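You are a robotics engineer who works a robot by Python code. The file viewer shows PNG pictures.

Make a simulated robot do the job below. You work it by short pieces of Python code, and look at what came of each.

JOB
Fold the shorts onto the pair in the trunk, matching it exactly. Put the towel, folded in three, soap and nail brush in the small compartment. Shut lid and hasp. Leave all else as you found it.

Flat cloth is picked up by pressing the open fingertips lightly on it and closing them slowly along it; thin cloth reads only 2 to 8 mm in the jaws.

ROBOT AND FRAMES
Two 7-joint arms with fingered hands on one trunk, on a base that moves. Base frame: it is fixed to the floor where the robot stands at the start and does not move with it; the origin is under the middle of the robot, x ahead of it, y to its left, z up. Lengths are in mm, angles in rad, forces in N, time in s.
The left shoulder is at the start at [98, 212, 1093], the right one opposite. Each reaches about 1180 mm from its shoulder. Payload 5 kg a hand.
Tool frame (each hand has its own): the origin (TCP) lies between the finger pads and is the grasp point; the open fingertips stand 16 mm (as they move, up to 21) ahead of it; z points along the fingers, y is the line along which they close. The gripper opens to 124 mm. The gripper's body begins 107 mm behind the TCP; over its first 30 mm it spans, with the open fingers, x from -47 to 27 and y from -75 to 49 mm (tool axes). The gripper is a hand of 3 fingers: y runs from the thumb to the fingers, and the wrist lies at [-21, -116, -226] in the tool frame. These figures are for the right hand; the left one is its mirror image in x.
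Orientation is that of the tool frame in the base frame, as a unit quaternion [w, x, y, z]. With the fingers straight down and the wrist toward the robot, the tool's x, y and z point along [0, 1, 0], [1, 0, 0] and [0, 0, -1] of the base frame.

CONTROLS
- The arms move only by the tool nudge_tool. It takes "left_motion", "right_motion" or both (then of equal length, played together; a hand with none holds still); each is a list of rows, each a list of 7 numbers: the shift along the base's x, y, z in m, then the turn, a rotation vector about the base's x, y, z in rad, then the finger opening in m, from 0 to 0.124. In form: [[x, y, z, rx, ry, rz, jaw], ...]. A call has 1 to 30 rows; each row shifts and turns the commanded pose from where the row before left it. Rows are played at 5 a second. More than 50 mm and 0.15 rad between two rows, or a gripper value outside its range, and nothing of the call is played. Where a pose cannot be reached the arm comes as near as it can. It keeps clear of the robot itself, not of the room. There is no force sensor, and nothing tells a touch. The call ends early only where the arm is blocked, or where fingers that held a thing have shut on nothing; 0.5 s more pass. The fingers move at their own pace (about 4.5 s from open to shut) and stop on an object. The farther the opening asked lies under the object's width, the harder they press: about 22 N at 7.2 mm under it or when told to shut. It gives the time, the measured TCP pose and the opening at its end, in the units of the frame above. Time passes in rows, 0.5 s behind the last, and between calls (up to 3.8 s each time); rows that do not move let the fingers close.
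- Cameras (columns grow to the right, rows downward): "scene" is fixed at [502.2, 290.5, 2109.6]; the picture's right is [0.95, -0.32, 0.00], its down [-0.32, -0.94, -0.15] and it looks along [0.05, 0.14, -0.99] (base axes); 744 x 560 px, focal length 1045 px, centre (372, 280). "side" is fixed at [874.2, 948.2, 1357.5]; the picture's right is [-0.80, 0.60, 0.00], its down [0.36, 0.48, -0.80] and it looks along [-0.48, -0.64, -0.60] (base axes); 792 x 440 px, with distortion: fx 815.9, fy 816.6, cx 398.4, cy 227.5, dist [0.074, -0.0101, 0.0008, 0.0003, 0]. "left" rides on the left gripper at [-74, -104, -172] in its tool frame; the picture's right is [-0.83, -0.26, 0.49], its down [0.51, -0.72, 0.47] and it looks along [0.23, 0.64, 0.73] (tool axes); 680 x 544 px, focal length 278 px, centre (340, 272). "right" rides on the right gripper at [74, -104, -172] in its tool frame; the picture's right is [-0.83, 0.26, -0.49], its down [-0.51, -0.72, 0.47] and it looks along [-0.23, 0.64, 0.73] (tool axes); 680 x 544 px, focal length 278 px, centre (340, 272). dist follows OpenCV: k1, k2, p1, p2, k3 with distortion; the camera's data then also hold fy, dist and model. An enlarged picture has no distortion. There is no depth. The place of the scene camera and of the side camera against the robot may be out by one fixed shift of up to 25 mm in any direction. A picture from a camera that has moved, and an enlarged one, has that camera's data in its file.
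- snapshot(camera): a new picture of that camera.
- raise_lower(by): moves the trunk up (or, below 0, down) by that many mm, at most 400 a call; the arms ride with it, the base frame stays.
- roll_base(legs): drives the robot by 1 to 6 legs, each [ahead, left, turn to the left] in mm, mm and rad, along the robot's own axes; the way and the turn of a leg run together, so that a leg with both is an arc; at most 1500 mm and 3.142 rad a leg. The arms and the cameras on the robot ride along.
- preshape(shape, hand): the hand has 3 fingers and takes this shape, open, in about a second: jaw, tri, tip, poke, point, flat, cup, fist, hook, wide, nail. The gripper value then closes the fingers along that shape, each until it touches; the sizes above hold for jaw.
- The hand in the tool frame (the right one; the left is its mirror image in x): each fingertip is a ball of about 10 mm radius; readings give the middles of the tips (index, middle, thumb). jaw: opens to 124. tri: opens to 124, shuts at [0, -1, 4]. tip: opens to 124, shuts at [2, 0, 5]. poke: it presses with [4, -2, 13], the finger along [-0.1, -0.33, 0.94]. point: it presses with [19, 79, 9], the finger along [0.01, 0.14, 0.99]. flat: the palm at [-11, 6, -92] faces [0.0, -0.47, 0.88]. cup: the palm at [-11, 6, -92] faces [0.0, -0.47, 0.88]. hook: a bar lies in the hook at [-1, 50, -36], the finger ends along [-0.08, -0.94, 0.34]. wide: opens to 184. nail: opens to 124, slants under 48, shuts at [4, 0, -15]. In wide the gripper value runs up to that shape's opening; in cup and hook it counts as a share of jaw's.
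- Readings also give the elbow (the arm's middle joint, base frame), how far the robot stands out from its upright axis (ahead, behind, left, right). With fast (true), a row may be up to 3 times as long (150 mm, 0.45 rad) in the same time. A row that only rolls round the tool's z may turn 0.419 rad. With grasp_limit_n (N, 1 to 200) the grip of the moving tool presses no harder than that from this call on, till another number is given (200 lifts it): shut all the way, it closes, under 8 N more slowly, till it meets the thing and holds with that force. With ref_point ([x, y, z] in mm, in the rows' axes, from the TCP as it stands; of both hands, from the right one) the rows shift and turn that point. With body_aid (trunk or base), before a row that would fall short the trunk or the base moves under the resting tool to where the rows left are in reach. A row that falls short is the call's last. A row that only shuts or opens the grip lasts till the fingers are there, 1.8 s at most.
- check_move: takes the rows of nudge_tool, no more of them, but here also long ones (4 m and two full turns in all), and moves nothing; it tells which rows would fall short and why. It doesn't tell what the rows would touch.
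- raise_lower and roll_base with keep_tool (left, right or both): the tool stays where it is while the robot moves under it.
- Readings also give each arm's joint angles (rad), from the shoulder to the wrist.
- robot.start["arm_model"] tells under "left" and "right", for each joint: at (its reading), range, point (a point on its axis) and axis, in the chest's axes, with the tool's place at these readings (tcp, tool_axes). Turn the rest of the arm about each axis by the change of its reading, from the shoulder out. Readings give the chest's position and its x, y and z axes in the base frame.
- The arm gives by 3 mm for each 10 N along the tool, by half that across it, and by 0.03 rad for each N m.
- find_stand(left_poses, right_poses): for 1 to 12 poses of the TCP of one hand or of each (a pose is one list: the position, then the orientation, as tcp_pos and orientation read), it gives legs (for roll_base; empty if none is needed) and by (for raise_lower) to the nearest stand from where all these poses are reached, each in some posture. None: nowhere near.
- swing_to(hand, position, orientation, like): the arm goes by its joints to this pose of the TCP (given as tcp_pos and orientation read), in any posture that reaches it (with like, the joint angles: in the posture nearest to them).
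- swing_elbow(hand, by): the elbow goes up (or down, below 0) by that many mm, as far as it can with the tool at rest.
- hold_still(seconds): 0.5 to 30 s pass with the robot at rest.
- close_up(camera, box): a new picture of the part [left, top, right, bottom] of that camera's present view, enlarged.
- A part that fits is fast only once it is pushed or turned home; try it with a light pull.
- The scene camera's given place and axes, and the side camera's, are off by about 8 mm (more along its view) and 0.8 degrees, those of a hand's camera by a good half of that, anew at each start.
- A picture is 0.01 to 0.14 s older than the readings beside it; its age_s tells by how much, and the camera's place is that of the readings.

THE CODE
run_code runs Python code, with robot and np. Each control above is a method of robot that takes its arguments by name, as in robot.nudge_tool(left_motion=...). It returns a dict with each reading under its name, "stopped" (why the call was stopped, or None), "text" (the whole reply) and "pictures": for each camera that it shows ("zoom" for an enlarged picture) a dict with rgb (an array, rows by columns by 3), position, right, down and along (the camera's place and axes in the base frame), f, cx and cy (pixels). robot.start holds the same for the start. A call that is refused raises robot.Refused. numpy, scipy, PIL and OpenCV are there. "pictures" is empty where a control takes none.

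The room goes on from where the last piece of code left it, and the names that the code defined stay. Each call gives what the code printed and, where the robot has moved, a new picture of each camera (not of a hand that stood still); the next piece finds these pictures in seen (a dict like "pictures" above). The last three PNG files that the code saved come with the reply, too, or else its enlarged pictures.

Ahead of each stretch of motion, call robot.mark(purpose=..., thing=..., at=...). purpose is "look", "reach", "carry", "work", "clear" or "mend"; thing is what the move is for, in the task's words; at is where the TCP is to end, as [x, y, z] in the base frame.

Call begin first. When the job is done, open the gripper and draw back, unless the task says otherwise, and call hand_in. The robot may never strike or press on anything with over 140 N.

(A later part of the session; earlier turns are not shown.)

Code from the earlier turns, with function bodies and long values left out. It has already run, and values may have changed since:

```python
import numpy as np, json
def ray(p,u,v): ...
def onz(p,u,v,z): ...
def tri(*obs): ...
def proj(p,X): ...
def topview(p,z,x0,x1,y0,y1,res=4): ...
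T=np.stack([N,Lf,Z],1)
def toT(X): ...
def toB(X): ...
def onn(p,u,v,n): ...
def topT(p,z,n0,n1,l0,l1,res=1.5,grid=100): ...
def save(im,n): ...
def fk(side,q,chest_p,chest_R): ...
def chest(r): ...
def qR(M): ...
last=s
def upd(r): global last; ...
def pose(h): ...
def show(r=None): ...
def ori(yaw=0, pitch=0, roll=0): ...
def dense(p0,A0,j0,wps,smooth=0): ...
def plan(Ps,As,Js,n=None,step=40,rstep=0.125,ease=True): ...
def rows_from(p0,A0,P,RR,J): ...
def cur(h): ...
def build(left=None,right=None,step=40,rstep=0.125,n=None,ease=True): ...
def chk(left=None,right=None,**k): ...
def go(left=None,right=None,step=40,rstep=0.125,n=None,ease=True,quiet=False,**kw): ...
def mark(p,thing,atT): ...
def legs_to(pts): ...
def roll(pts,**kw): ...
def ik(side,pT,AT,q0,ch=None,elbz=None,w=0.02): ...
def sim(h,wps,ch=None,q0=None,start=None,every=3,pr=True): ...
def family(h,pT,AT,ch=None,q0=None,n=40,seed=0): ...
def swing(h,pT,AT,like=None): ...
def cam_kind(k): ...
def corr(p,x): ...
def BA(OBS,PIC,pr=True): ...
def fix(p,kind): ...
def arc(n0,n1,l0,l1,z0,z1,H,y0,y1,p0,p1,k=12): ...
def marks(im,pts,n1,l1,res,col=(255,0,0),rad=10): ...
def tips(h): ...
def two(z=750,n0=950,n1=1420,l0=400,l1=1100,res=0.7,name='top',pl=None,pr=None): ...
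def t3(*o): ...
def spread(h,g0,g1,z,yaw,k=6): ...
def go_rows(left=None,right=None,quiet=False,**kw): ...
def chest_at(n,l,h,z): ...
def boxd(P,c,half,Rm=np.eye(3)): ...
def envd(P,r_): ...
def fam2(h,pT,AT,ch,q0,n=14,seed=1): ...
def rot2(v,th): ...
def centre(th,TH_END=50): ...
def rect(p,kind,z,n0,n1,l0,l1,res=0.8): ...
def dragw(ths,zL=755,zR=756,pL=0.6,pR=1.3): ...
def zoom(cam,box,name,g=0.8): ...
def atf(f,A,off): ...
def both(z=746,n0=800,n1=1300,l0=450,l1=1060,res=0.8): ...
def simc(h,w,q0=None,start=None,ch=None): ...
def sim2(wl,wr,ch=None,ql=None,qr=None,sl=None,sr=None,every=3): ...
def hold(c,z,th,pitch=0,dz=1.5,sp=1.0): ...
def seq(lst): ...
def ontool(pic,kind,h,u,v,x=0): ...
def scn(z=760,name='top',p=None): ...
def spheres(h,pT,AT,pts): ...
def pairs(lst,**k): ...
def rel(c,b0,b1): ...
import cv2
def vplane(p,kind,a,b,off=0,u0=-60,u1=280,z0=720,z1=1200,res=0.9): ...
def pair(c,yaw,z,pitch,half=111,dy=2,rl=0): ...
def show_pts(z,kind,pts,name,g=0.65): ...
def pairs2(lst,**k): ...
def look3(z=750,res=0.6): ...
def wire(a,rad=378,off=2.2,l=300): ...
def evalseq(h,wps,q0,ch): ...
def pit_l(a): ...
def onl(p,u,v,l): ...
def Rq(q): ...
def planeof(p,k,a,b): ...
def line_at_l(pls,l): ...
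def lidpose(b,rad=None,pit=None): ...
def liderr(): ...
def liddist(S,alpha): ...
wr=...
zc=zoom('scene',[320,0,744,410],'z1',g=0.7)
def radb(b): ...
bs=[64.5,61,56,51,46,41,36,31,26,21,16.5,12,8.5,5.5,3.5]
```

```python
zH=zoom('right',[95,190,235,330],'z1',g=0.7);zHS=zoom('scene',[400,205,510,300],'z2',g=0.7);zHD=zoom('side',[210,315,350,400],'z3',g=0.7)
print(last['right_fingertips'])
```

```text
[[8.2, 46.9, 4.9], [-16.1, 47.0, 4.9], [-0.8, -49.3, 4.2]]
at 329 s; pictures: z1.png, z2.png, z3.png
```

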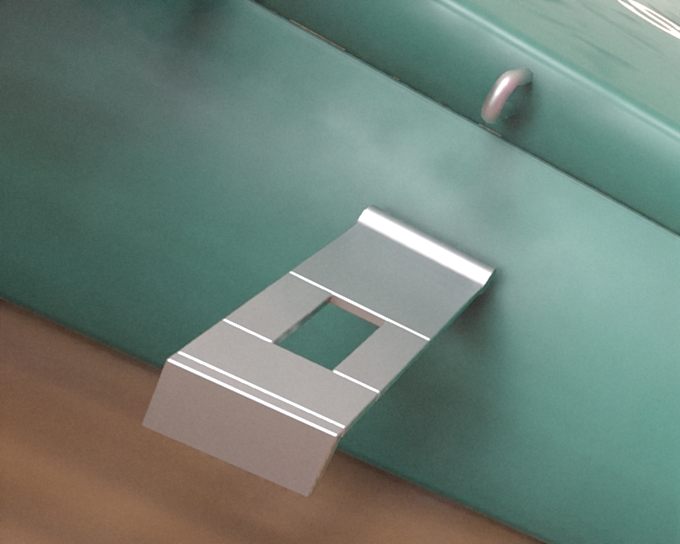

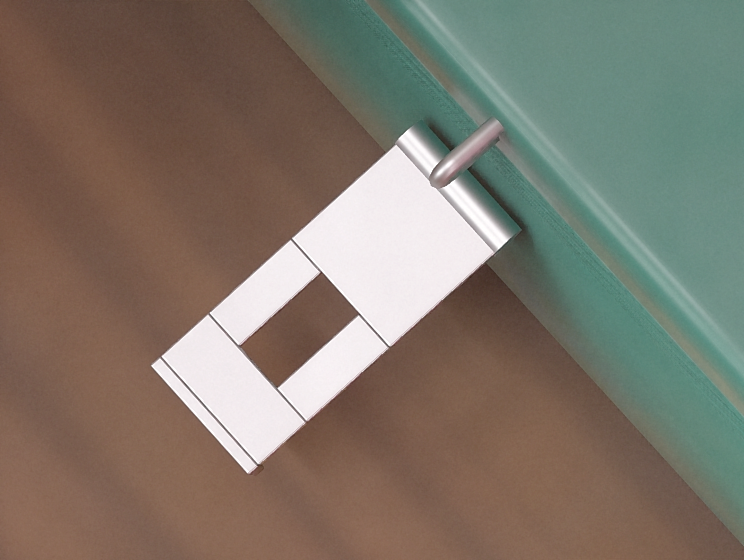

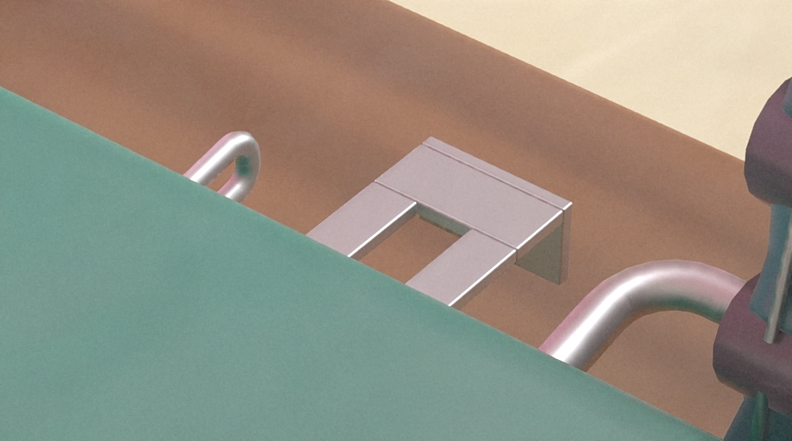

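```python
print('tip R',t3((zH,'R',337,436),(zHS,'S',250,474),(zHD,'D',431,137)),'tip L',t3((zH,'R',167,360),(zHS,'S',152,365),(zHD,'D',571,203)))
print('lip L',t3((zH,'R',143,425),(zHD,'D',567,281)),'lip R',t3((zH,'R',308,496),(zHS,'S',255,475)))
print('barrel',t3((zH,'R',365,217),(zHS,'S',407,135)),t3((zH,'R',489,280),(zHS,'S',508,240)))
print('staple out',t3((zH,'R',493,103),(zHS,'S',438,180),(zHD,'D',249,150)),'top foot',t3((zH,'R',526,76),(zHS,'S',497,127)))
print('slot near',t3((zH,'R',272,341),(zHS,'S',240,346),(zHD,'D',471,229)),'far',t3((zH,'R',331,296),(zHS,'S',320,272)))
# thumb shape from hand camera + side camera
zT=zoom('side',[170,100,330,270],'z1',g=0.7);zT2=zoom('right',[290,350,420,454],'z2',g=0.7)
```

```text
tip R (array([768.1, 164.3, 789.5]), [2.3, 0.9, 1.6]) tip L (array([768.2, 196. , 789.3]), [2.3, 0.7, 1.8])
lip L (array([772. , 196.6, 772.5]), [1.8, 1.8]) lip R (array([770.8, 165.1, 772.7]), [1.4, 1.4])
barrel (array([840.6, 196.5, 803. ]), [1.7, 1.7]) (array([841.6, 164.9, 802.7]), [1.5, 1.5])
staple out (array([830.4, 180.1, 848. ]), [2.8, 0.8, 2.1]) top foot (array([845.7, 180.6, 853.4]), [1.7, 1.7])
slot near (array([785. , 186.3, 792.7]), [2.5, 0.9, 1.8]) far (array([807.7, 187.2, 795.9]), [1.5, 1.5])
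at 329 s; pictures: z1.png, z2.png
```

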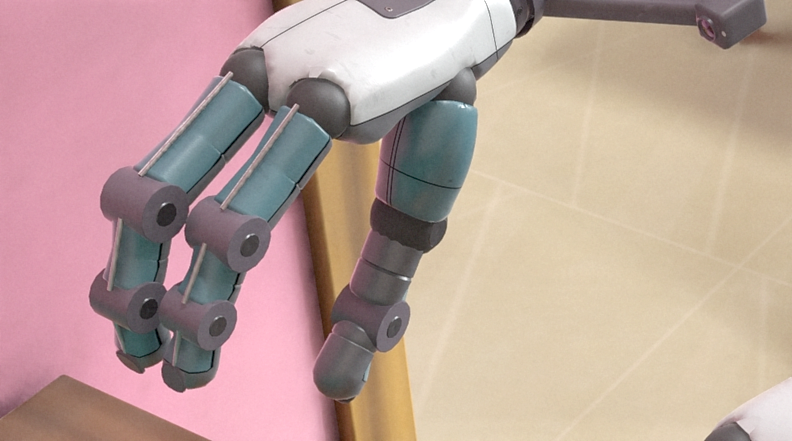

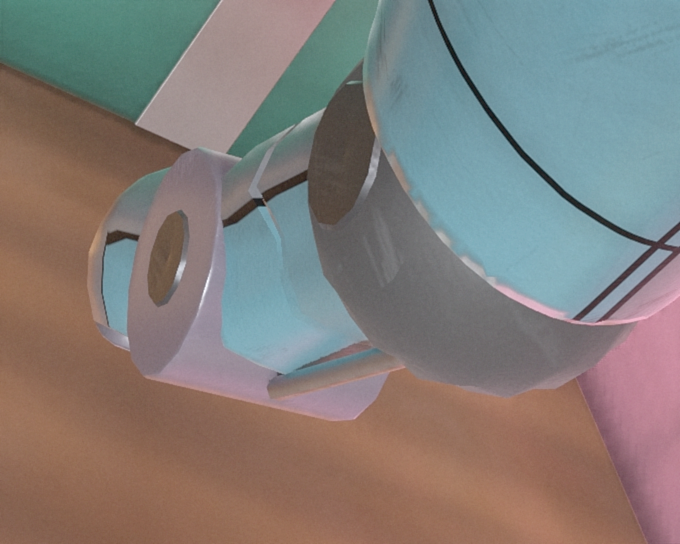

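```python
p,A=pose('right');X,e=t3((zT,'D',395,326),(zT2,'R',168,258));print('IP axle in tool',(A.T@(X-p)).round(1),e)
PIV=np.array([841.3,802.5])
def hasp_pts(th):
    a=np.radians(th);u=np.array([-np.cos(a),np.sin(a)]);o=np.array([-np.sin(a),-np.cos(a)])  # o: outer/under side
    return u,o
def segdist(P,a,b):
    d=b-a;t=np.clip((P-a)@d/(d@d),0,1);return np.linalg.norm(P-(a+np.outer(t,d)),axis=1)
def ball_for(th,r_,sl):
    u,o=hasp_pts(th)
    pts=np.array([PIV+u*s+o*1.5 for s in np.linspace(10,74,33)]+[PIV+u*rr+o*s for rr in(71.5,74.3) for s in np.linspace(0,15.5,12)])
    back=np.array([-np.sin(np.radians(sl)),np.cos(np.radians(sl))])
    for off in np.arange(60,5,-0.25):
        B=PIV+u*r_+o*off
        if segdist(pts,B,B+back*50).min()<10: return B,off
for sl in(60,70):
    print(sl,[(th,*np.round(ball_for(th,63,sl)[0]).tolist(),ball_for(th,63,sl)[1]) for th in(-10,0,15,30,45,60,75,90)])
```

```text
IP axle in tool [ 10.5 -57.  -17.8] [1.6, 1.6]
60 [(-10, 786.0, 754.0, np.float64(38.0)), (0, 778.0, 769.0, np.float64(33.5)), (15, 773.0, 791.0, np.float64(28.75)), (30, 774.0, 812.0, np.float64(25.25)), (45, 780.0, 830.0, np.float64(23.5)), (60, 791.0, 846.0, np.float64(22.0)), (75, 805.0, 858.0, np.float64(21.0)), (90, 821.0, 866.0, np.float64(20.75))]
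70 [(-10, 785.0, 759.0, np.float64(33.5)), (0, 778.0, 772.0, np.float64(30.25)), (15, 774.0, 793.0, np.float64(26.5)), (30, 775.0, 813.0, np.float64(24.0)), (45, 781.0, 831.0, np.float64(22.5)), (60, 791.0, 846.0, np.float64(21.25)), (75, 805.0, 858.0, np.float64(20.75)), (90, 821.0, 866.0, np.float64(20.75))]
at 329 s; pictures: none, as the robot has not moved
```

```python
GH=60;PH=60;LH=189.0
def thumb_pose(B,pit=PH,l=LH,g=GH):
    A=ori(-0.7,pit);tt=np.array([-0.5,-(g/2+11),4.0])
    return np.array([B[0],l,B[1]])-A@tt,A
THS=[-10,-3,5,14,24,34,44,54,63,71,78,84,88,90]
BP=[ball_for(th,np.interp(th,[-10,10,40,90],[71,66,60.5,60.5]),PH+19)[0] for th in THS]
print(np.round(BP).tolist())
pre=thumb_pose([752,760]);ins=thumb_pose([774.5,758])
pl,Al=pose('left');yl=Al[:,1]
wl=[(pl-yl*22+[0,0,0],Al,30),(pl-yl*22+[-4,0,40],Al,32),([790,340,940],ori(-3,38),40),([790,480,980],ori(-5,25),50)]
wr=[([745,90,830],ori(-2,48),68),(pre[0]+[-4,-25,14],ori(-0.7,58),62),(*pre,GH)]
ql,qr=sim2(wl,wr,every=2)
sim2([wl[-1]],[ins]+[thumb_pose(B) for B in BP],ql=ql,qr=qr,sl=(np.array(wl[-1][0],float),wl[-1][1]),sr=pre,every=1)
```

```text
[[776.0, 763.0], [774.0, 772.0], [772.0, 782.0], [772.0, 794.0], [774.0, 807.0], [778.0, 819.0], [784.0, 830.0], [791.0, 840.0], [798.0, 848.0], [806.0, 854.0], [814.0, 859.0], [822.0, 861.0], [827.0, 863.0], [830.0, 863.0]]
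0 err 0.0 0.0 arms 69 L {} [529. 765. 919.] [0.4, 0.32, -1.25, 1.86, -1.09, -1.5, 1.51] R {} [ 68. 110. 974.] [-0.34, 0.43, 0.13, 2.09, 0.73, -0.25, -0.3]
2 err 0.0 0.0 arms 78 L {} [536. 780. 924.] [0.41, 0.35, -1.23, 2.05, -1.01, -1.55, 1.35] R {} [ 65. 103. 979.] [-0.35, 0.46, 0.01, 2.03, 0.72, 0.0, -0.32]
4 err 0.0 0.0 arms 157 L {} [544. 818. 937.] [0.41, 0.43, -1.17, 2.26, -0.85, -1.61, 1.21] R {} [ 74. 108. 972.] [-0.33, 0.45, -0.1, 1.97, 0.68, 0.16, -0.34]
6 err 0.0 0.0 arms 227 L {} [547. 885. 966.] [0.4, 0.58, -1.07, 2.42, -0.64, -1.63, 1.17] R {'table': 41} [ 88. 116. 961.] [-0.29, 0.43, -0.2, 1.91, 0.63, 0.31, -0.34]
8 err 3.9 0.0 arms 280 L {} [ 818.  869. 1279.] [1.56, 0.69, -2.2, 2.51, -0.05, -1.89, 2.1] R {'table': 24} [ 98. 129. 952.] [-0.27, 0.4, -0.26, 1.86, 0.6, 0.39, -0.35]
0 err 3.9 0.0 arms 279 L {} [ 819.  868. 1281.] [1.57, 0.69, -2.2, 2.51, -0.05, -1.89, 2.11] R {'table': 22} [115. 131. 944.] [-0.23, 0.39, -0.26, 1.83, 0.6, 0.38, -0.35]
1 err 3.9 0.0 arms 258 L {} [ 819.  868. 1281.] [1.57, 0.69, -2.2, 2.51, -0.05, -1.89, 2.11] R {} [106. 139. 945.] [-0.25, 0.37, -0.22, 1.92, 0.61, 0.3, -0.37]
2 err 3.9 0.0 arms 228 L {} [ 819.  868. 1281.] [1.57, 0.69, -2.2, 2.51, -0.05, -1.89, 2.11] R {} [109. 153. 940.] [-0.25, 0.34, -0.17, 2.0, 0.62, 0.19, -0.39]
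3 err 3.9 0.0 arms 206 L {} [ 819.  868. 1281.] [1.57, 0.69, -2.2, 2.51, -0.05, -1.89, 2.11] R {} [132. 168. 927.] [-0.2, 0.29, -0.15, 2.02, 0.62, 0.1, -0.41]
4 err 3.9 0.0 arms 203 L {} [ 819.  868. 1281.] [1.57, 0.69, -2.2, 2.51, -0.05, -1.89, 2.11] R {} [151. 173. 920.] [-0.16, 0.27, -0.14, 2.01, 0.62, 0.06, -0.41]
at 329 s; pictures: none, as the robot has not moved
```

```python
mark('clear','lid',[860,560,930])
pl,Al=pose('left');Al=cur('left')[1];yl=Al[:,1]
go_rows(left=[(pl+[0,0,0.5],Al,0),(pl-yl*5+[0,0,0.5],Al,8),(pl-yl*11+[0,0,0.5],Al,15),(pl-yl*15+[0,0,1],Al,21),(pl-yl*18+[0,0,1],Al,27),(pl-yl*20+[0,0,1],Al,31),(pl-yl*20.5+[0,0,2],Al,32)],quiet=True)
show();print(tips('left'))
z_=zoom('left',[290,220,560,436],'z1',g=0.7);zD_=zoom('side',[290,300,470,440],'z2',g=0.7)
```

```text
t 331.0 stopped None base [324. 476.] -0.227 chest [ 318.9  477.  1372.2] stands [560.0, 260.0, 410.0, 500.0]
  left [808.2 300.2 833.4] gap 34.6 y [0.71, -0.01, 0.7] z [0.7, -0.01, -0.71] elb [531.8 766.5 920.2] q [0.41, 0.32, -1.26, 1.87, -1.09, -1.51, 1.5]
  right [737.6  41.3 850. ] gap 75.8 y [0.78, -0.04, 0.62] z [0.62, -0.03, -0.79] elb [ 70.7 106.9 973.9] q [-0.34, 0.43, 0.15, 2.1, 0.72, -0.3, -0.28]
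[array([829.9, 291.8, 848.8]), array([830.1, 315.5, 847.8]), array([791.3, 300.6, 810.4])]
at 331 s; pictures: scene, left, side, z1.png, z2.png
```

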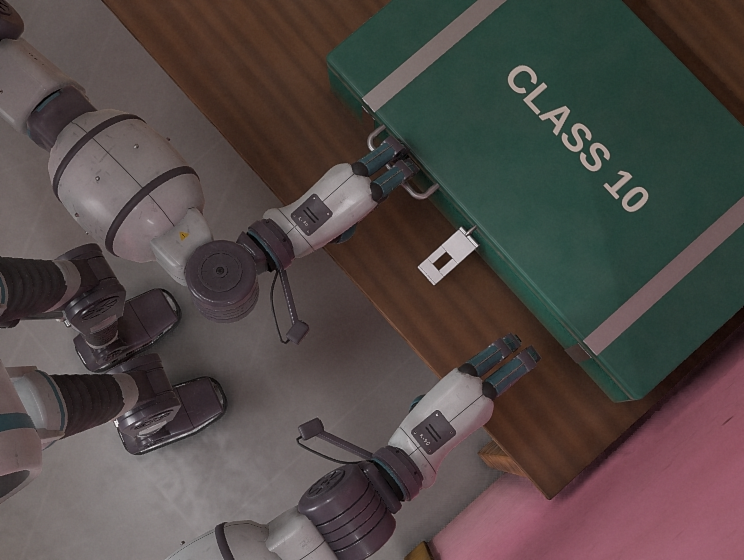

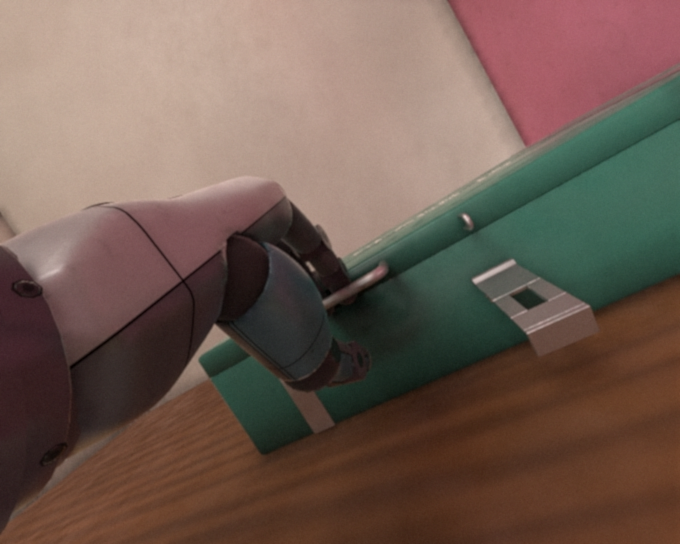

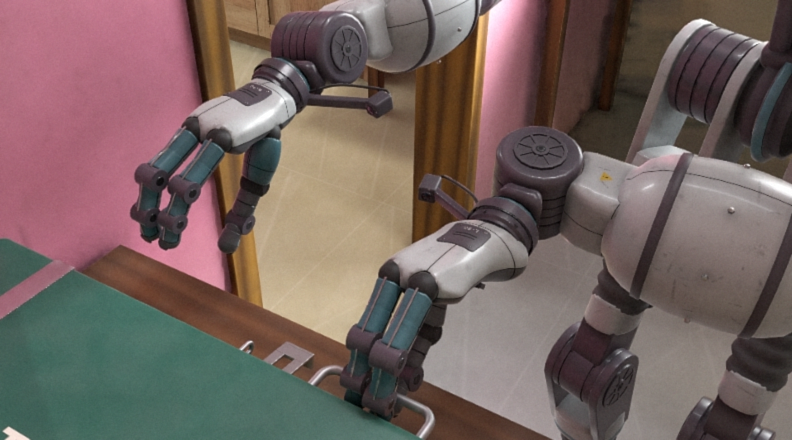

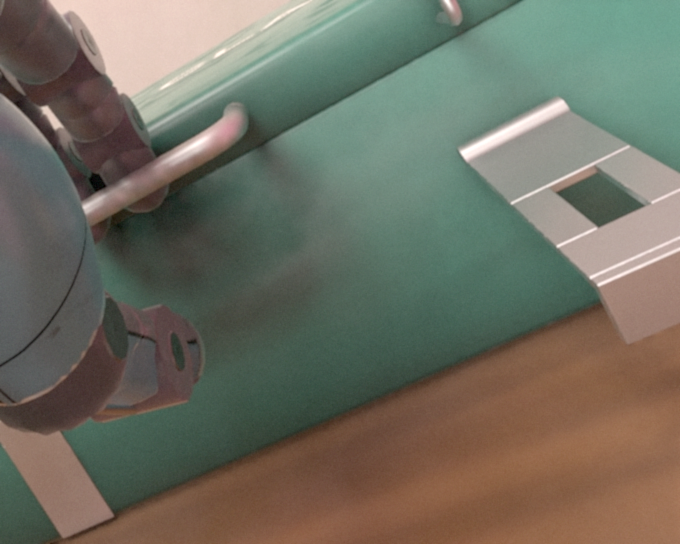

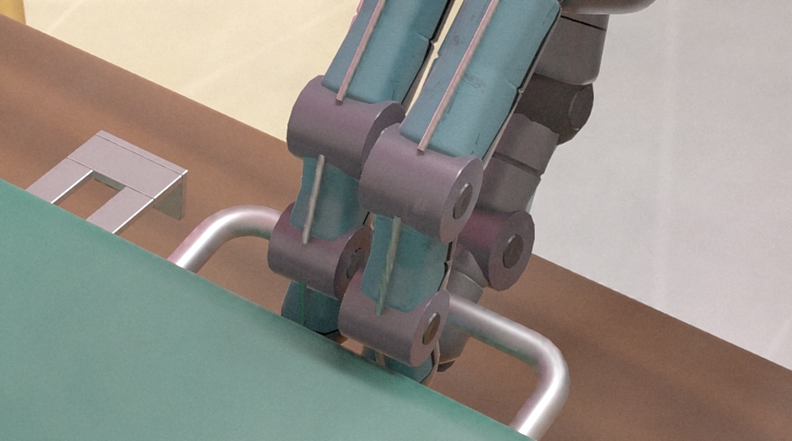

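```python
pl,Al=cur('left')
go_rows(left=[(pl+[0,0,8],Al,32),(pl+[-2,0,24],Al,32),(pl+[-8,3,48],Al,32)],quiet=True)
wl=[([800,345,915],ori(-3,36),36),([835,460,935],ori(-5,26),44),([860,570,930],ori(-6,20),50)]
wr=[([745,85,832],ori(-2,48),68),(pre[0]+[-4,-25,14],ori(-0.7,58),62),(*pre,GH)]
sim2(wl,wr,every=2)
r=chk(left=wl,right=wr)
mark('reach','hasp',pre[0])
if 'every row' in r['text']: go(left=wl,right=wr,step=40)
print(tips('right'))
zH2=zoom('right',[260,250,460,410],'z1',g=0.7);zHD2=zoom('side',[210,270,400,400],'z2',g=0.7);zHS2=zoom('scene',[360,205,510,340],'z3',g=0.7)
```

```text
0 err 0.0 0.0 arms 85 L {} [538. 783. 926.] [0.42, 0.36, -1.23, 2.05, -1.0, -1.55, 1.36] R {} [ 68. 109. 974.] [-0.34, 0.43, 0.13, 2.09, 0.73, -0.25, -0.3]
2 err 0.0 0.0 arms 169 L {} [551. 844. 950.] [0.42, 0.49, -1.13, 2.24, -0.75, -1.56, 1.25] R {} [ 65.  98. 981.] [-0.35, 0.47, 0.0, 2.02, 0.72, 0.01, -0.32]
4 err 0.0 0.0 arms 239 L {} [561. 914. 989.] [0.42, 0.66, -1.02, 2.35, -0.51, -1.52, 1.24] R {} [ 74. 106. 973.] [-0.33, 0.45, -0.1, 1.97, 0.69, 0.17, -0.33]
6 err 0.0 0.0 arms 290 L {} [ 559.  986. 1044.] [0.4, 0.84, -0.92, 2.39, -0.31, -1.43, 1.28] R {'table': 41} [ 88. 115. 962.] [-0.29, 0.43, -0.2, 1.91, 0.64, 0.31, -0.34]
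8 err 0.0 0.0 arms 323 L {} [ 553. 1036. 1095.] [0.37, 0.99, -0.85, 2.4, -0.18, -1.34, 1.32] R {'table': 24} [ 98. 128. 952.] [-0.27, 0.4, -0.26, 1.85, 0.6, 0.39, -0.35]
9 rows: every row is in reach
t 335.0 stopped None base [325. 476.] -0.227 chest [ 318.6  477.5 1372.9] stands [560.0, 260.0, 680.0, 480.0]
  left [859.1 570.4 929.3] gap 50.2 y [0.93, -0.1, 0.34] z [0.34, -0.04, -0.94] elb [ 549.8 1036.4 1094.1] q [0.36, 0.99, -0.84, 2.4, -0.19, -1.33, 1.32]
  right [768.9 188.7 797.1] gap 59.7 y [0.5, -0.0, 0.86] z [0.86, -0.01, -0.5] elb [ 98.5 125.3 953. ] q [-0.27, 0.41, -0.26, 1.86, 0.63, 0.39, -0.37]
[array([793.4, 196.6, 828.9]), array([793.6, 172.8, 829.7]), array([750.4, 188.1, 760. ])]
at 335 s; pictures: scene, right, left, side, z1.png, z2.png, z3.png
```

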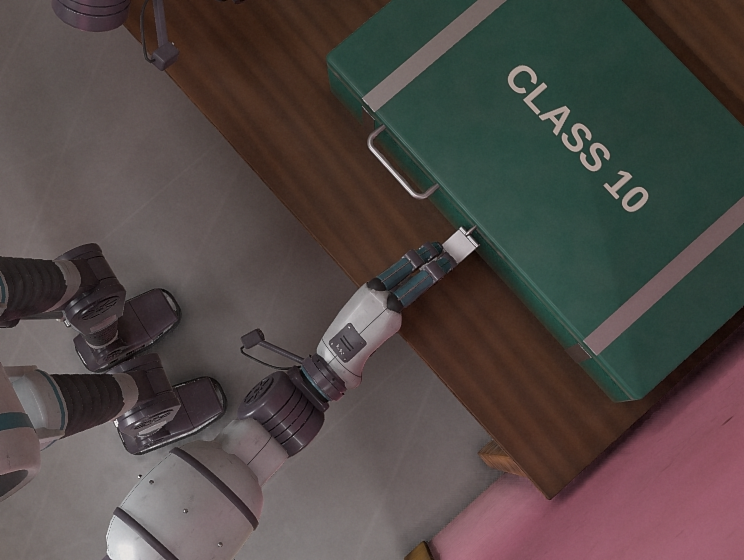

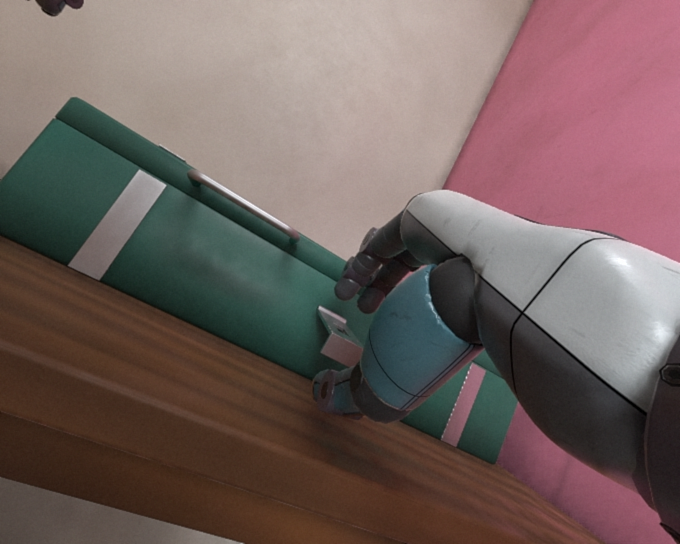

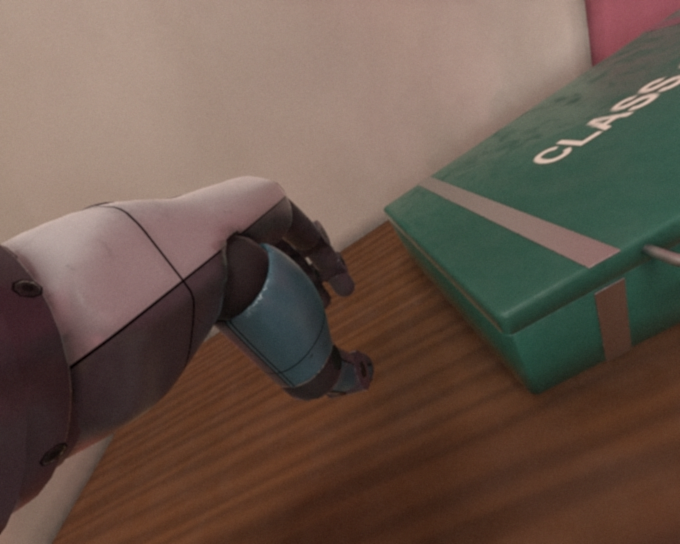

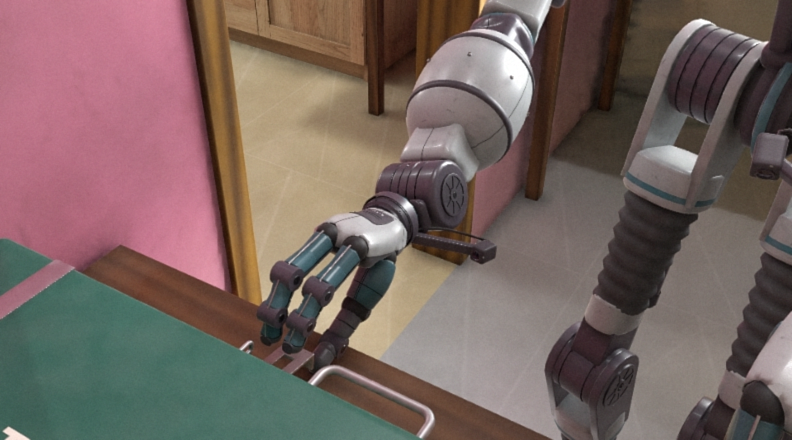

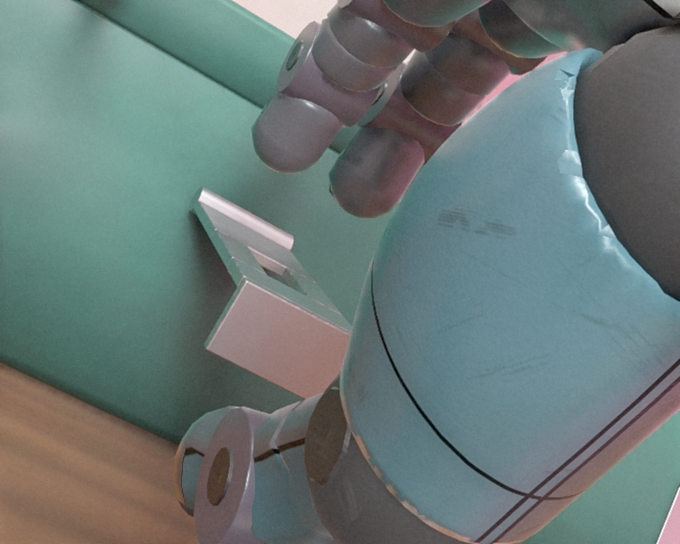

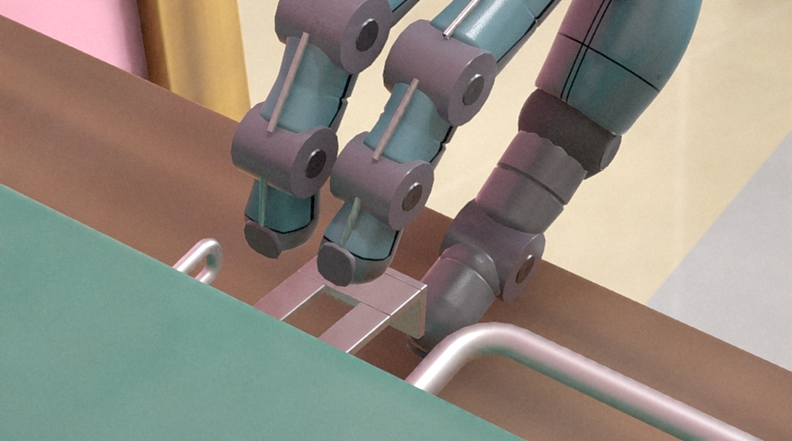

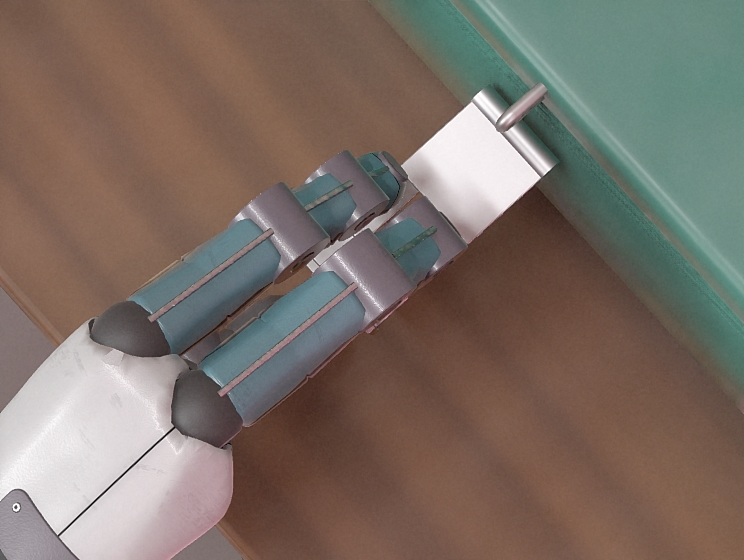

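```python
def onn(p,u,v,n_):
    o,d=ray(p,u,v);o=toT(o);d=T.T@d;return o+d*(n_-o[0])/d[0]
F=fix(zH2,'R')
print(onn(F,244,279,768.2).round(1),onn(F,206,347,771).round(1),onn(F,198,200,840.6).round(1),onn(F,289,243,841.5).round(1))
print('index tip',t3((zHD2,'D',362,252),(zH2,'R',291,135)),'thumb IP',t3((zHD2,'D',527,267),(zH2,'R',218,477)),(pose('right')[0]+pose('right')[1]@np.array([10.5,-51,-17])).round(1))
print('index tip S/D',t3((zHD2,'D',362,252),(zHS2,'S',383,173)))
```

```text
[768.2 199.6 790. ] [771.  199.2 773.6] [840.6 198.9 802.8] [841.5 167.6 804.7]
index tip (array([796.6, 196.4, 826.8]), [0.4, 0.4]) thumb IP (array([727.4, 199.9, 760.7]), [1.6, 1.6]) [728.7 199.7 761.6]
index tip S/D (array([797.5, 195.2, 827.4]), [1.3, 1.3])
at 335 s; pictures: none, as the robot has not moved
```

```python
LH=191.5
mark('work','hasp',thumb_pose(BP[-1],l=LH)[0])
W=[thumb_pose(B,l=LH) for B in [[762,759],[772,758.5]]+BP[:10]]
go_rows(right=[(*w,GH) for w in W]);print(tips('right'),(pose('right')[0]-cur('right')[0]).round(1))
zH2=zoom('right',[260,250,460,410],'z1',g=0.7);zHD2=zoom('side',[170,270,360,400],'z2',g=0.7);zL2=zoom('left',[480,150,680,400],'z3',g=0.7)
```

```text
t 337.9 stopped None base [325. 476.] -0.227 chest [ 319.   477.3 1372.9] stands [590.0, 260.0, 680.0, 420.0]
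  left [859.4 569.9 929.1] gap 50.2 y [0.93, -0.1, 0.34] z [0.34, -0.04, -0.94] elb [ 549.1 1035.2 1093.1] q [0.36, 0.99, -0.84, 2.4, -0.19, -1.33, 1.32]
  right [822.7 190.7 891. ] gap 59.2 y [0.5, -0.01, 0.87] z [0.87, -0.01, -0.5] elb [126.9 166.5 929.8] q [-0.21, 0.3, -0.15, 2.02, 0.64, 0.11, -0.43]
[array([846.6, 198.2, 923. ]), array([847.2, 174.7, 923.7]), array([806.1, 191.2, 853.9])] [-0.6 -1.1 -0.9]
at 338 s; pictures: scene, right, side, z1.png, z2.png, z3.png
```

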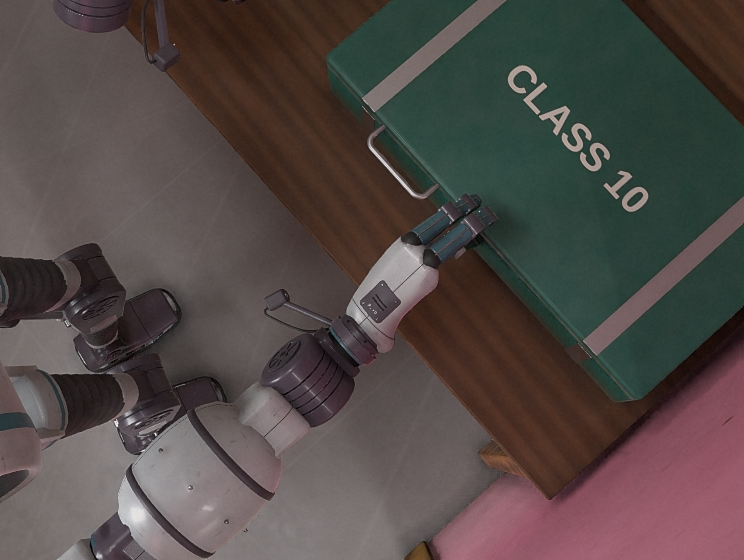

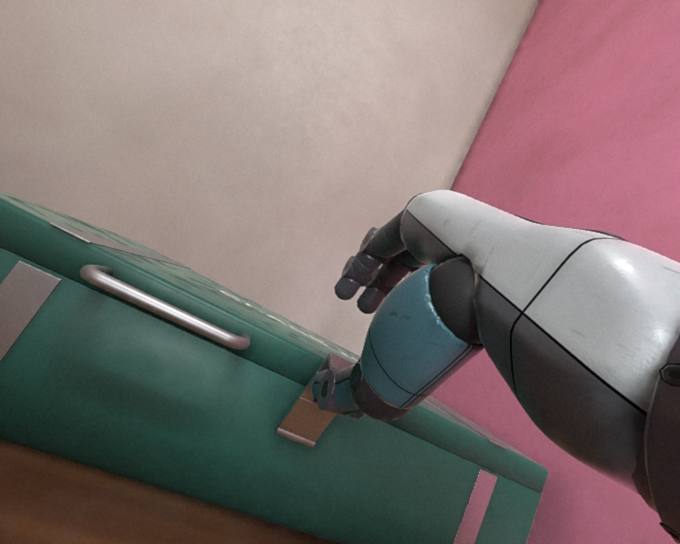

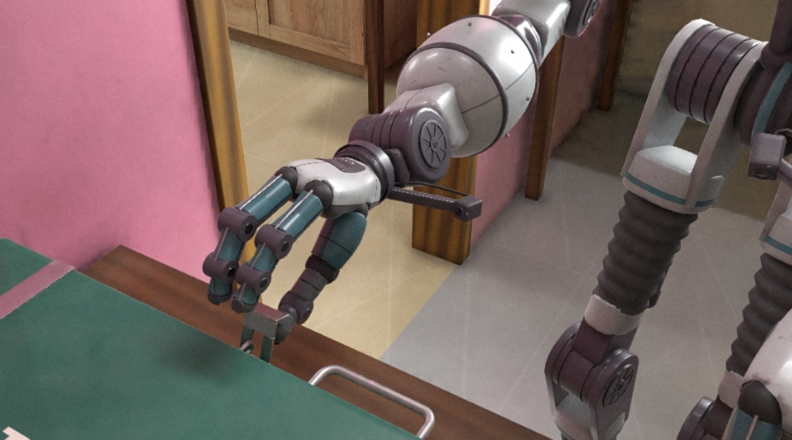

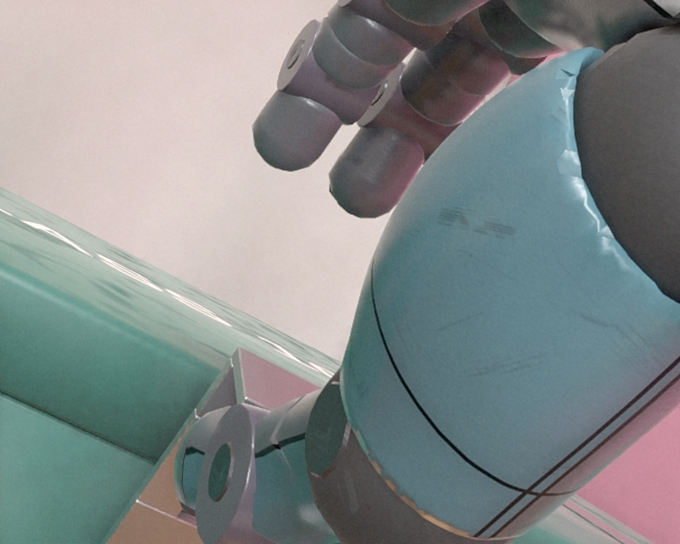

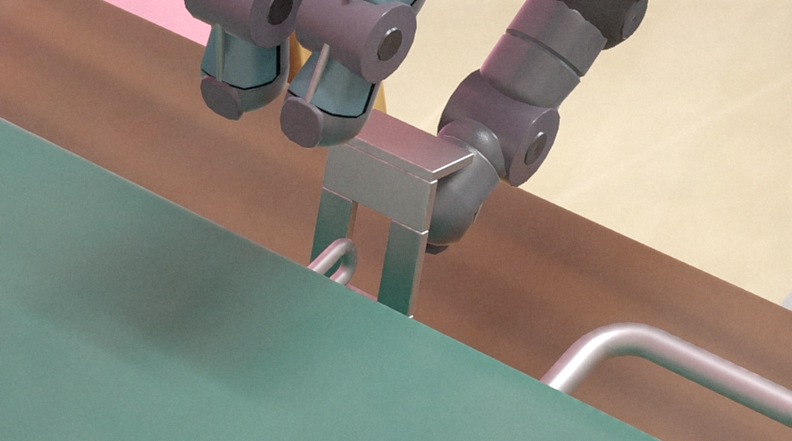

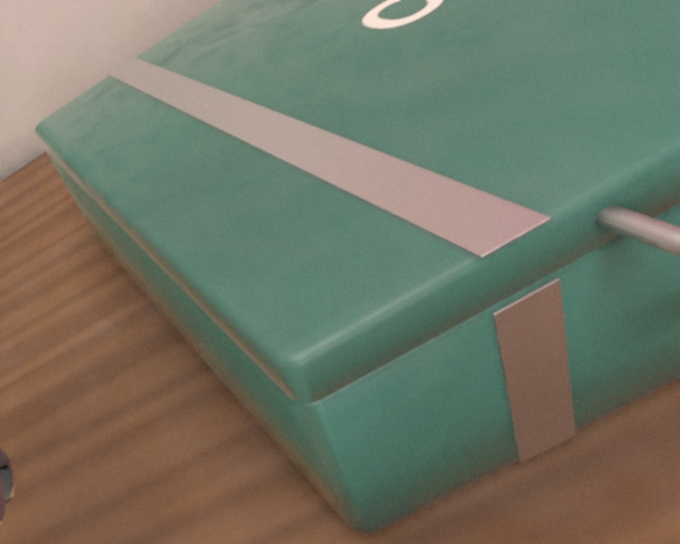

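```python
W=[thumb_pose(B,l=LH) for B in [[812,857.5],[818,860],[823,861.5],[827,862],[830,862.3]]]
go_rows(right=[(*w,GH) for w in W]);print(tips('right'),(pose('right')[0]-cur('right')[0]).round(1),last['right_fingertips'])
zH2=zoom('right',[240,320,400,448],'z1',g=0.7);zHD2=zoom('side',[170,270,360,400],'z2',g=0.7)
def hasp_angle(X): return np.degrees(np.arctan2(X[2]-PIV[1],PIV[0]-X[0]))
```

```text
t 339.2 stopped None base [324. 476.] -0.227 chest [ 318.4  477.5 1372.9] stands [610.0, 260.0, 680.0, 400.0]
  left [859.  570.1 929.4] gap 50.2 y [0.93, -0.1, 0.34] z [0.34, -0.04, -0.94] elb [ 549.1 1035.2 1093.1] q [0.36, 0.99, -0.84, 2.4, -0.19, -1.33, 1.32]
  right [845.1 191.5 899.1] gap 59.5 y [0.51, -0.01, 0.86] z [0.86, -0.01, -0.51] elb [148.7 176.7 920. ] q [-0.17, 0.26, -0.14, 2.01, 0.63, 0.06, -0.44]
[array([869.3, 199. , 931. ]), array([869.8, 175.4, 931.6]), array([827.7, 192. , 861.6])] [-2.  -0.3 -0.7] [[7.8, 39.7, 4.6], [-15.7, 40.7, 5.1], [0.3, -41.1, 4.0]]
at 339 s; pictures: scene, right, side, z1.png, z2.png
```

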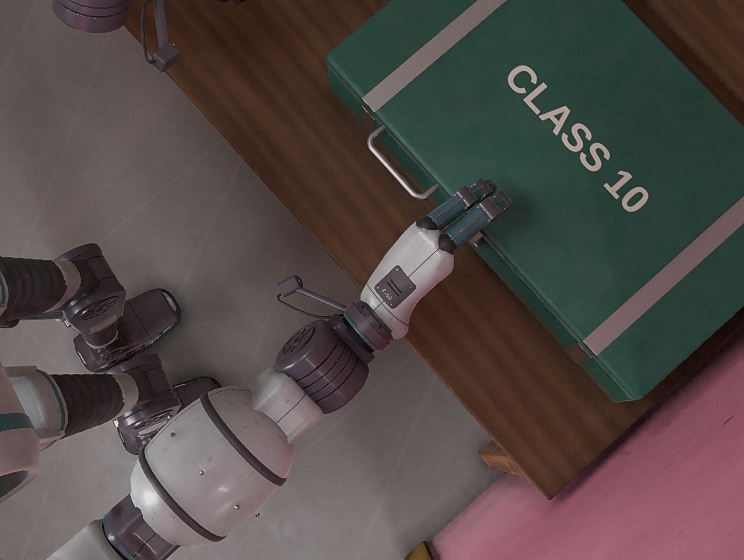

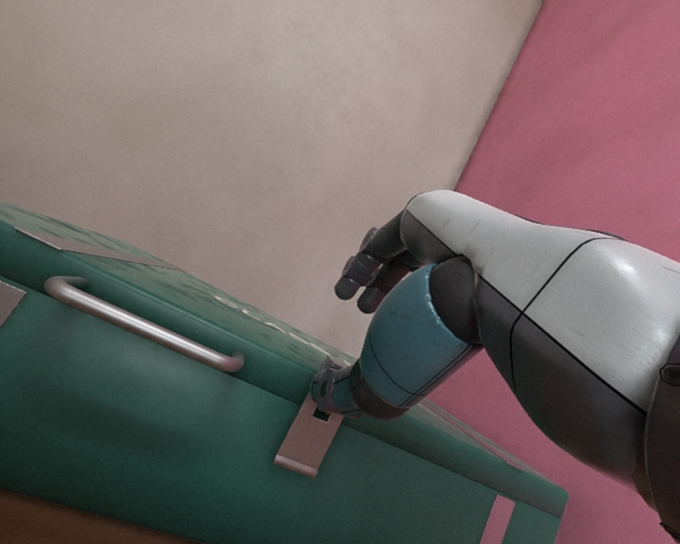

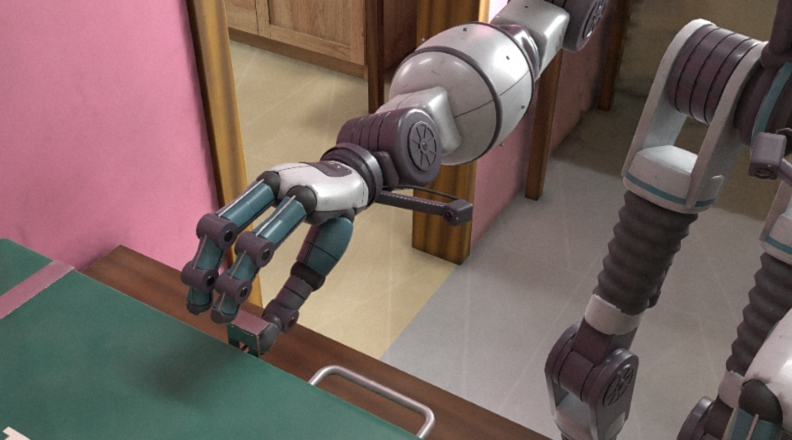

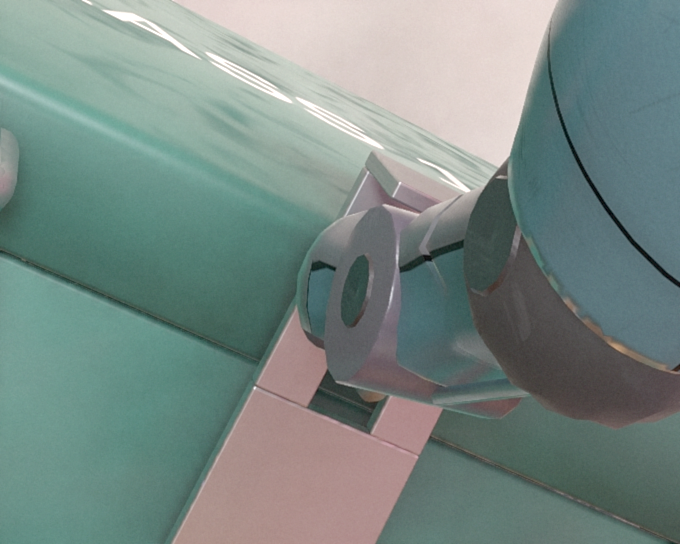

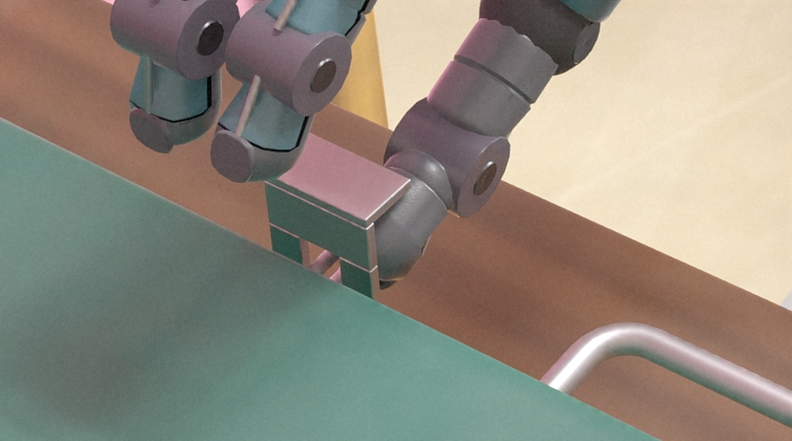

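```python
X=onl(fix(zHD2,'D'),367,222,197.5);print(X.round(1),hasp_angle(X), 'ref open',onl(fix(zHD,'D'),571,203,197.5).round(1))
X2=t3((zHD2,'D',367,222),(zH2,'R',371,151));print(X2,hasp_angle(X2[0]))
S_before=robot.close_up(camera='scene',box=[560,320,660,410])['pictures']['zoom']
W=[thumb_pose(B,l=LH) for B in [[832,862.3],[834,862.3]]]
go_rows(right=[(*w,GH) for w in W]);print(tips('right'),(pose('right')[0]-cur('right')[0]).round(1),last['right_fingertips'])
zH3=zoom('right',[240,320,400,448],'z1',g=0.7);zHD3=zoom('side',[170,270,360,400],'z2',g=0.7)
S_after=robot.close_up(camera='scene',box=[560,320,660,410])['pictures']['zoom']
g1=cv2.cvtColor(S_before['rgb'],cv2.COLOR_RGB2GRAY).astype(np.float32);g2=cv2.cvtColor(S_after['rgb'],cv2.COLOR_RGB2GRAY).astype(np.float32)
print('trunk shift px',cv2.phaseCorrelate(g1,g2))
```

```text
[843.9 197.5 879.3] 91.93076994518343 ref open [772.9 197.5 794.6]
(array([842.7, 196.9, 876.7]), [1.1, 1.1]) 91.09203118493319
t 340.0 stopped None base [324. 476.] -0.227 chest [ 318.   477.5 1372.8] stands [610.0, 260.0, 680.0, 400.0]
  left [858.6 570.1 929.5] gap 50.2 y [0.93, -0.1, 0.34] z [0.34, -0.04, -0.94] elb [ 549.1 1035.2 1093.1] q [0.36, 0.99, -0.84, 2.4, -0.19, -1.33, 1.32]
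  right [848.7 191.4 899.7] gap 59.8 y [0.51, -0.01, 0.86] z [0.86, -0.01, -0.51] elb [153.4 178.  918. ] q [-0.16, 0.26, -0.14, 2.0, 0.63, 0.05, -0.44]
[array([872.9, 198.9, 931.6]), array([873.5, 175.4, 932.2]), array([830.8, 192.4, 861.8])] [-2.3 -0.4 -0.1] [[7.8, 39.7, 4.6], [-15.7, 40.7, 5.1], [0.8, -41.8, 3.7]]
trunk shift px ((-0.0010484337736329508, -0.0008717719250626033), 0.9174889043878626)
at 340 s; pictures: scene, right, side, z1.png, z2.png
```

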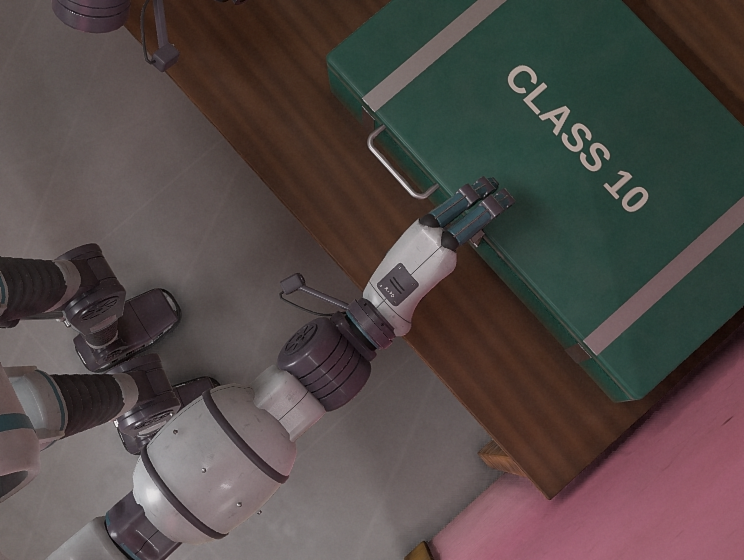

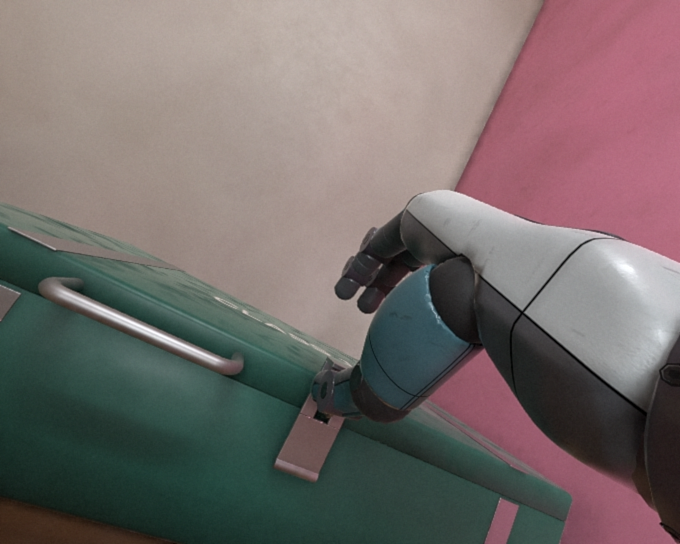

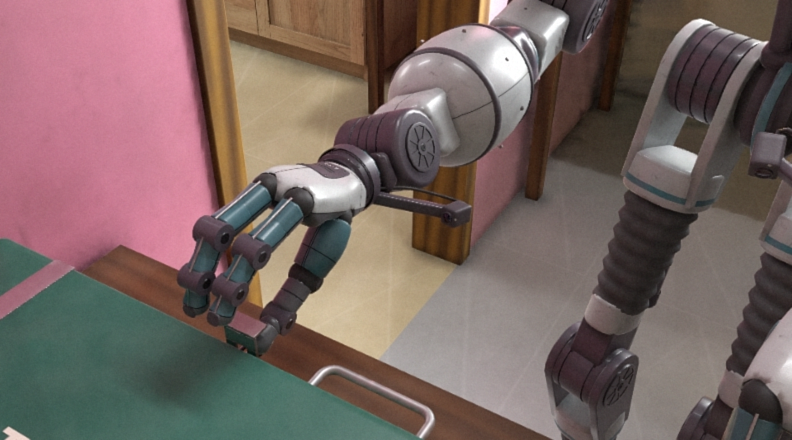

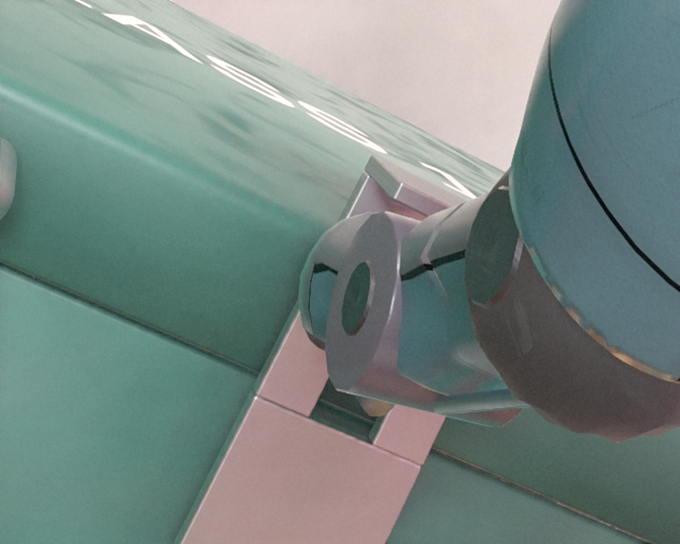

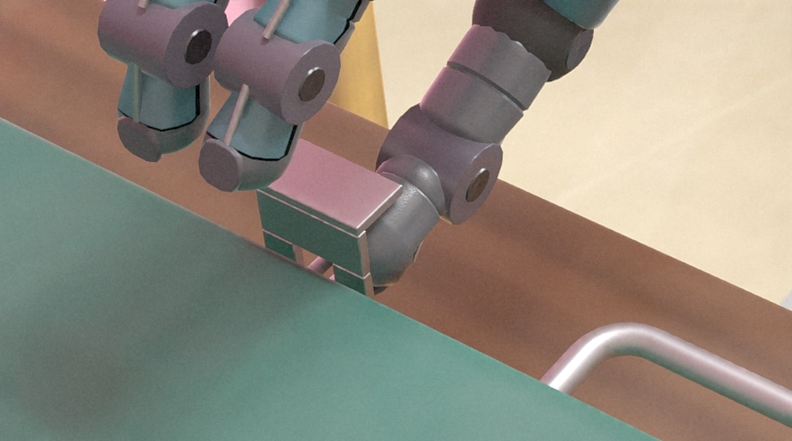

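```python
X=onl(fix(zHD3,'D'),358,231,197.5);print(X.round(1),hasp_angle(X))
W=[thumb_pose(B,l=LH) for B in [[835.7,862.2],[837.2,862.1]]]
go_rows(right=[(*w,GH) for w in W]);print(tips('right'),(pose('right')[0]-cur('right')[0]).round(1),last['right_fingertips'])
zHD4=zoom('side',[170,270,360,400],'z2',g=0.7)
S_after=robot.close_up(camera='scene',box=[560,320,660,410])['pictures']['zoom']
g2=cv2.cvtColor(S_after['rgb'],cv2.COLOR_RGB2GRAY).astype(np.float32)
print('trunk shift px',cv2.phaseCorrelate(g1,g2))
```

```text
[847.3 197.5 879.2] 94.467435632559
t 340.7 stopped None base [324. 476.] -0.227 chest [ 317.1  477.7 1372.7] stands [620.0, 260.0, 680.0, 400.0]
  left [858.5 570.  929.7] gap 50.2 y [0.93, -0.1, 0.34] z [0.34, -0.04, -0.94] elb [ 549.1 1035.2 1093.1] q [0.36, 0.99, -0.84, 2.4, -0.19, -1.33, 1.32]
  right [849.8 191.6 900.5] gap 60.5 y [0.51, -0.01, 0.86] z [0.86, -0.01, -0.51] elb [154.7 180.9 916.9] q [-0.16, 0.25, -0.14, 2.01, 0.63, 0.04, -0.44]
[array([874.1, 199.1, 932.3]), array([874.7, 175.6, 932.9]), array([830.3, 192.1, 863. ])] [-4.4 -0.2  0.9] [[7.8, 39.7, 4.6], [-15.7, 40.7, 5.1], [0.2, -42.2, 2.4]]
trunk shift px ((-0.0021941532401683617, 0.020729928348885096), 0.9239311588428638)
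at 341 s; pictures: scene, side, z2.png
```

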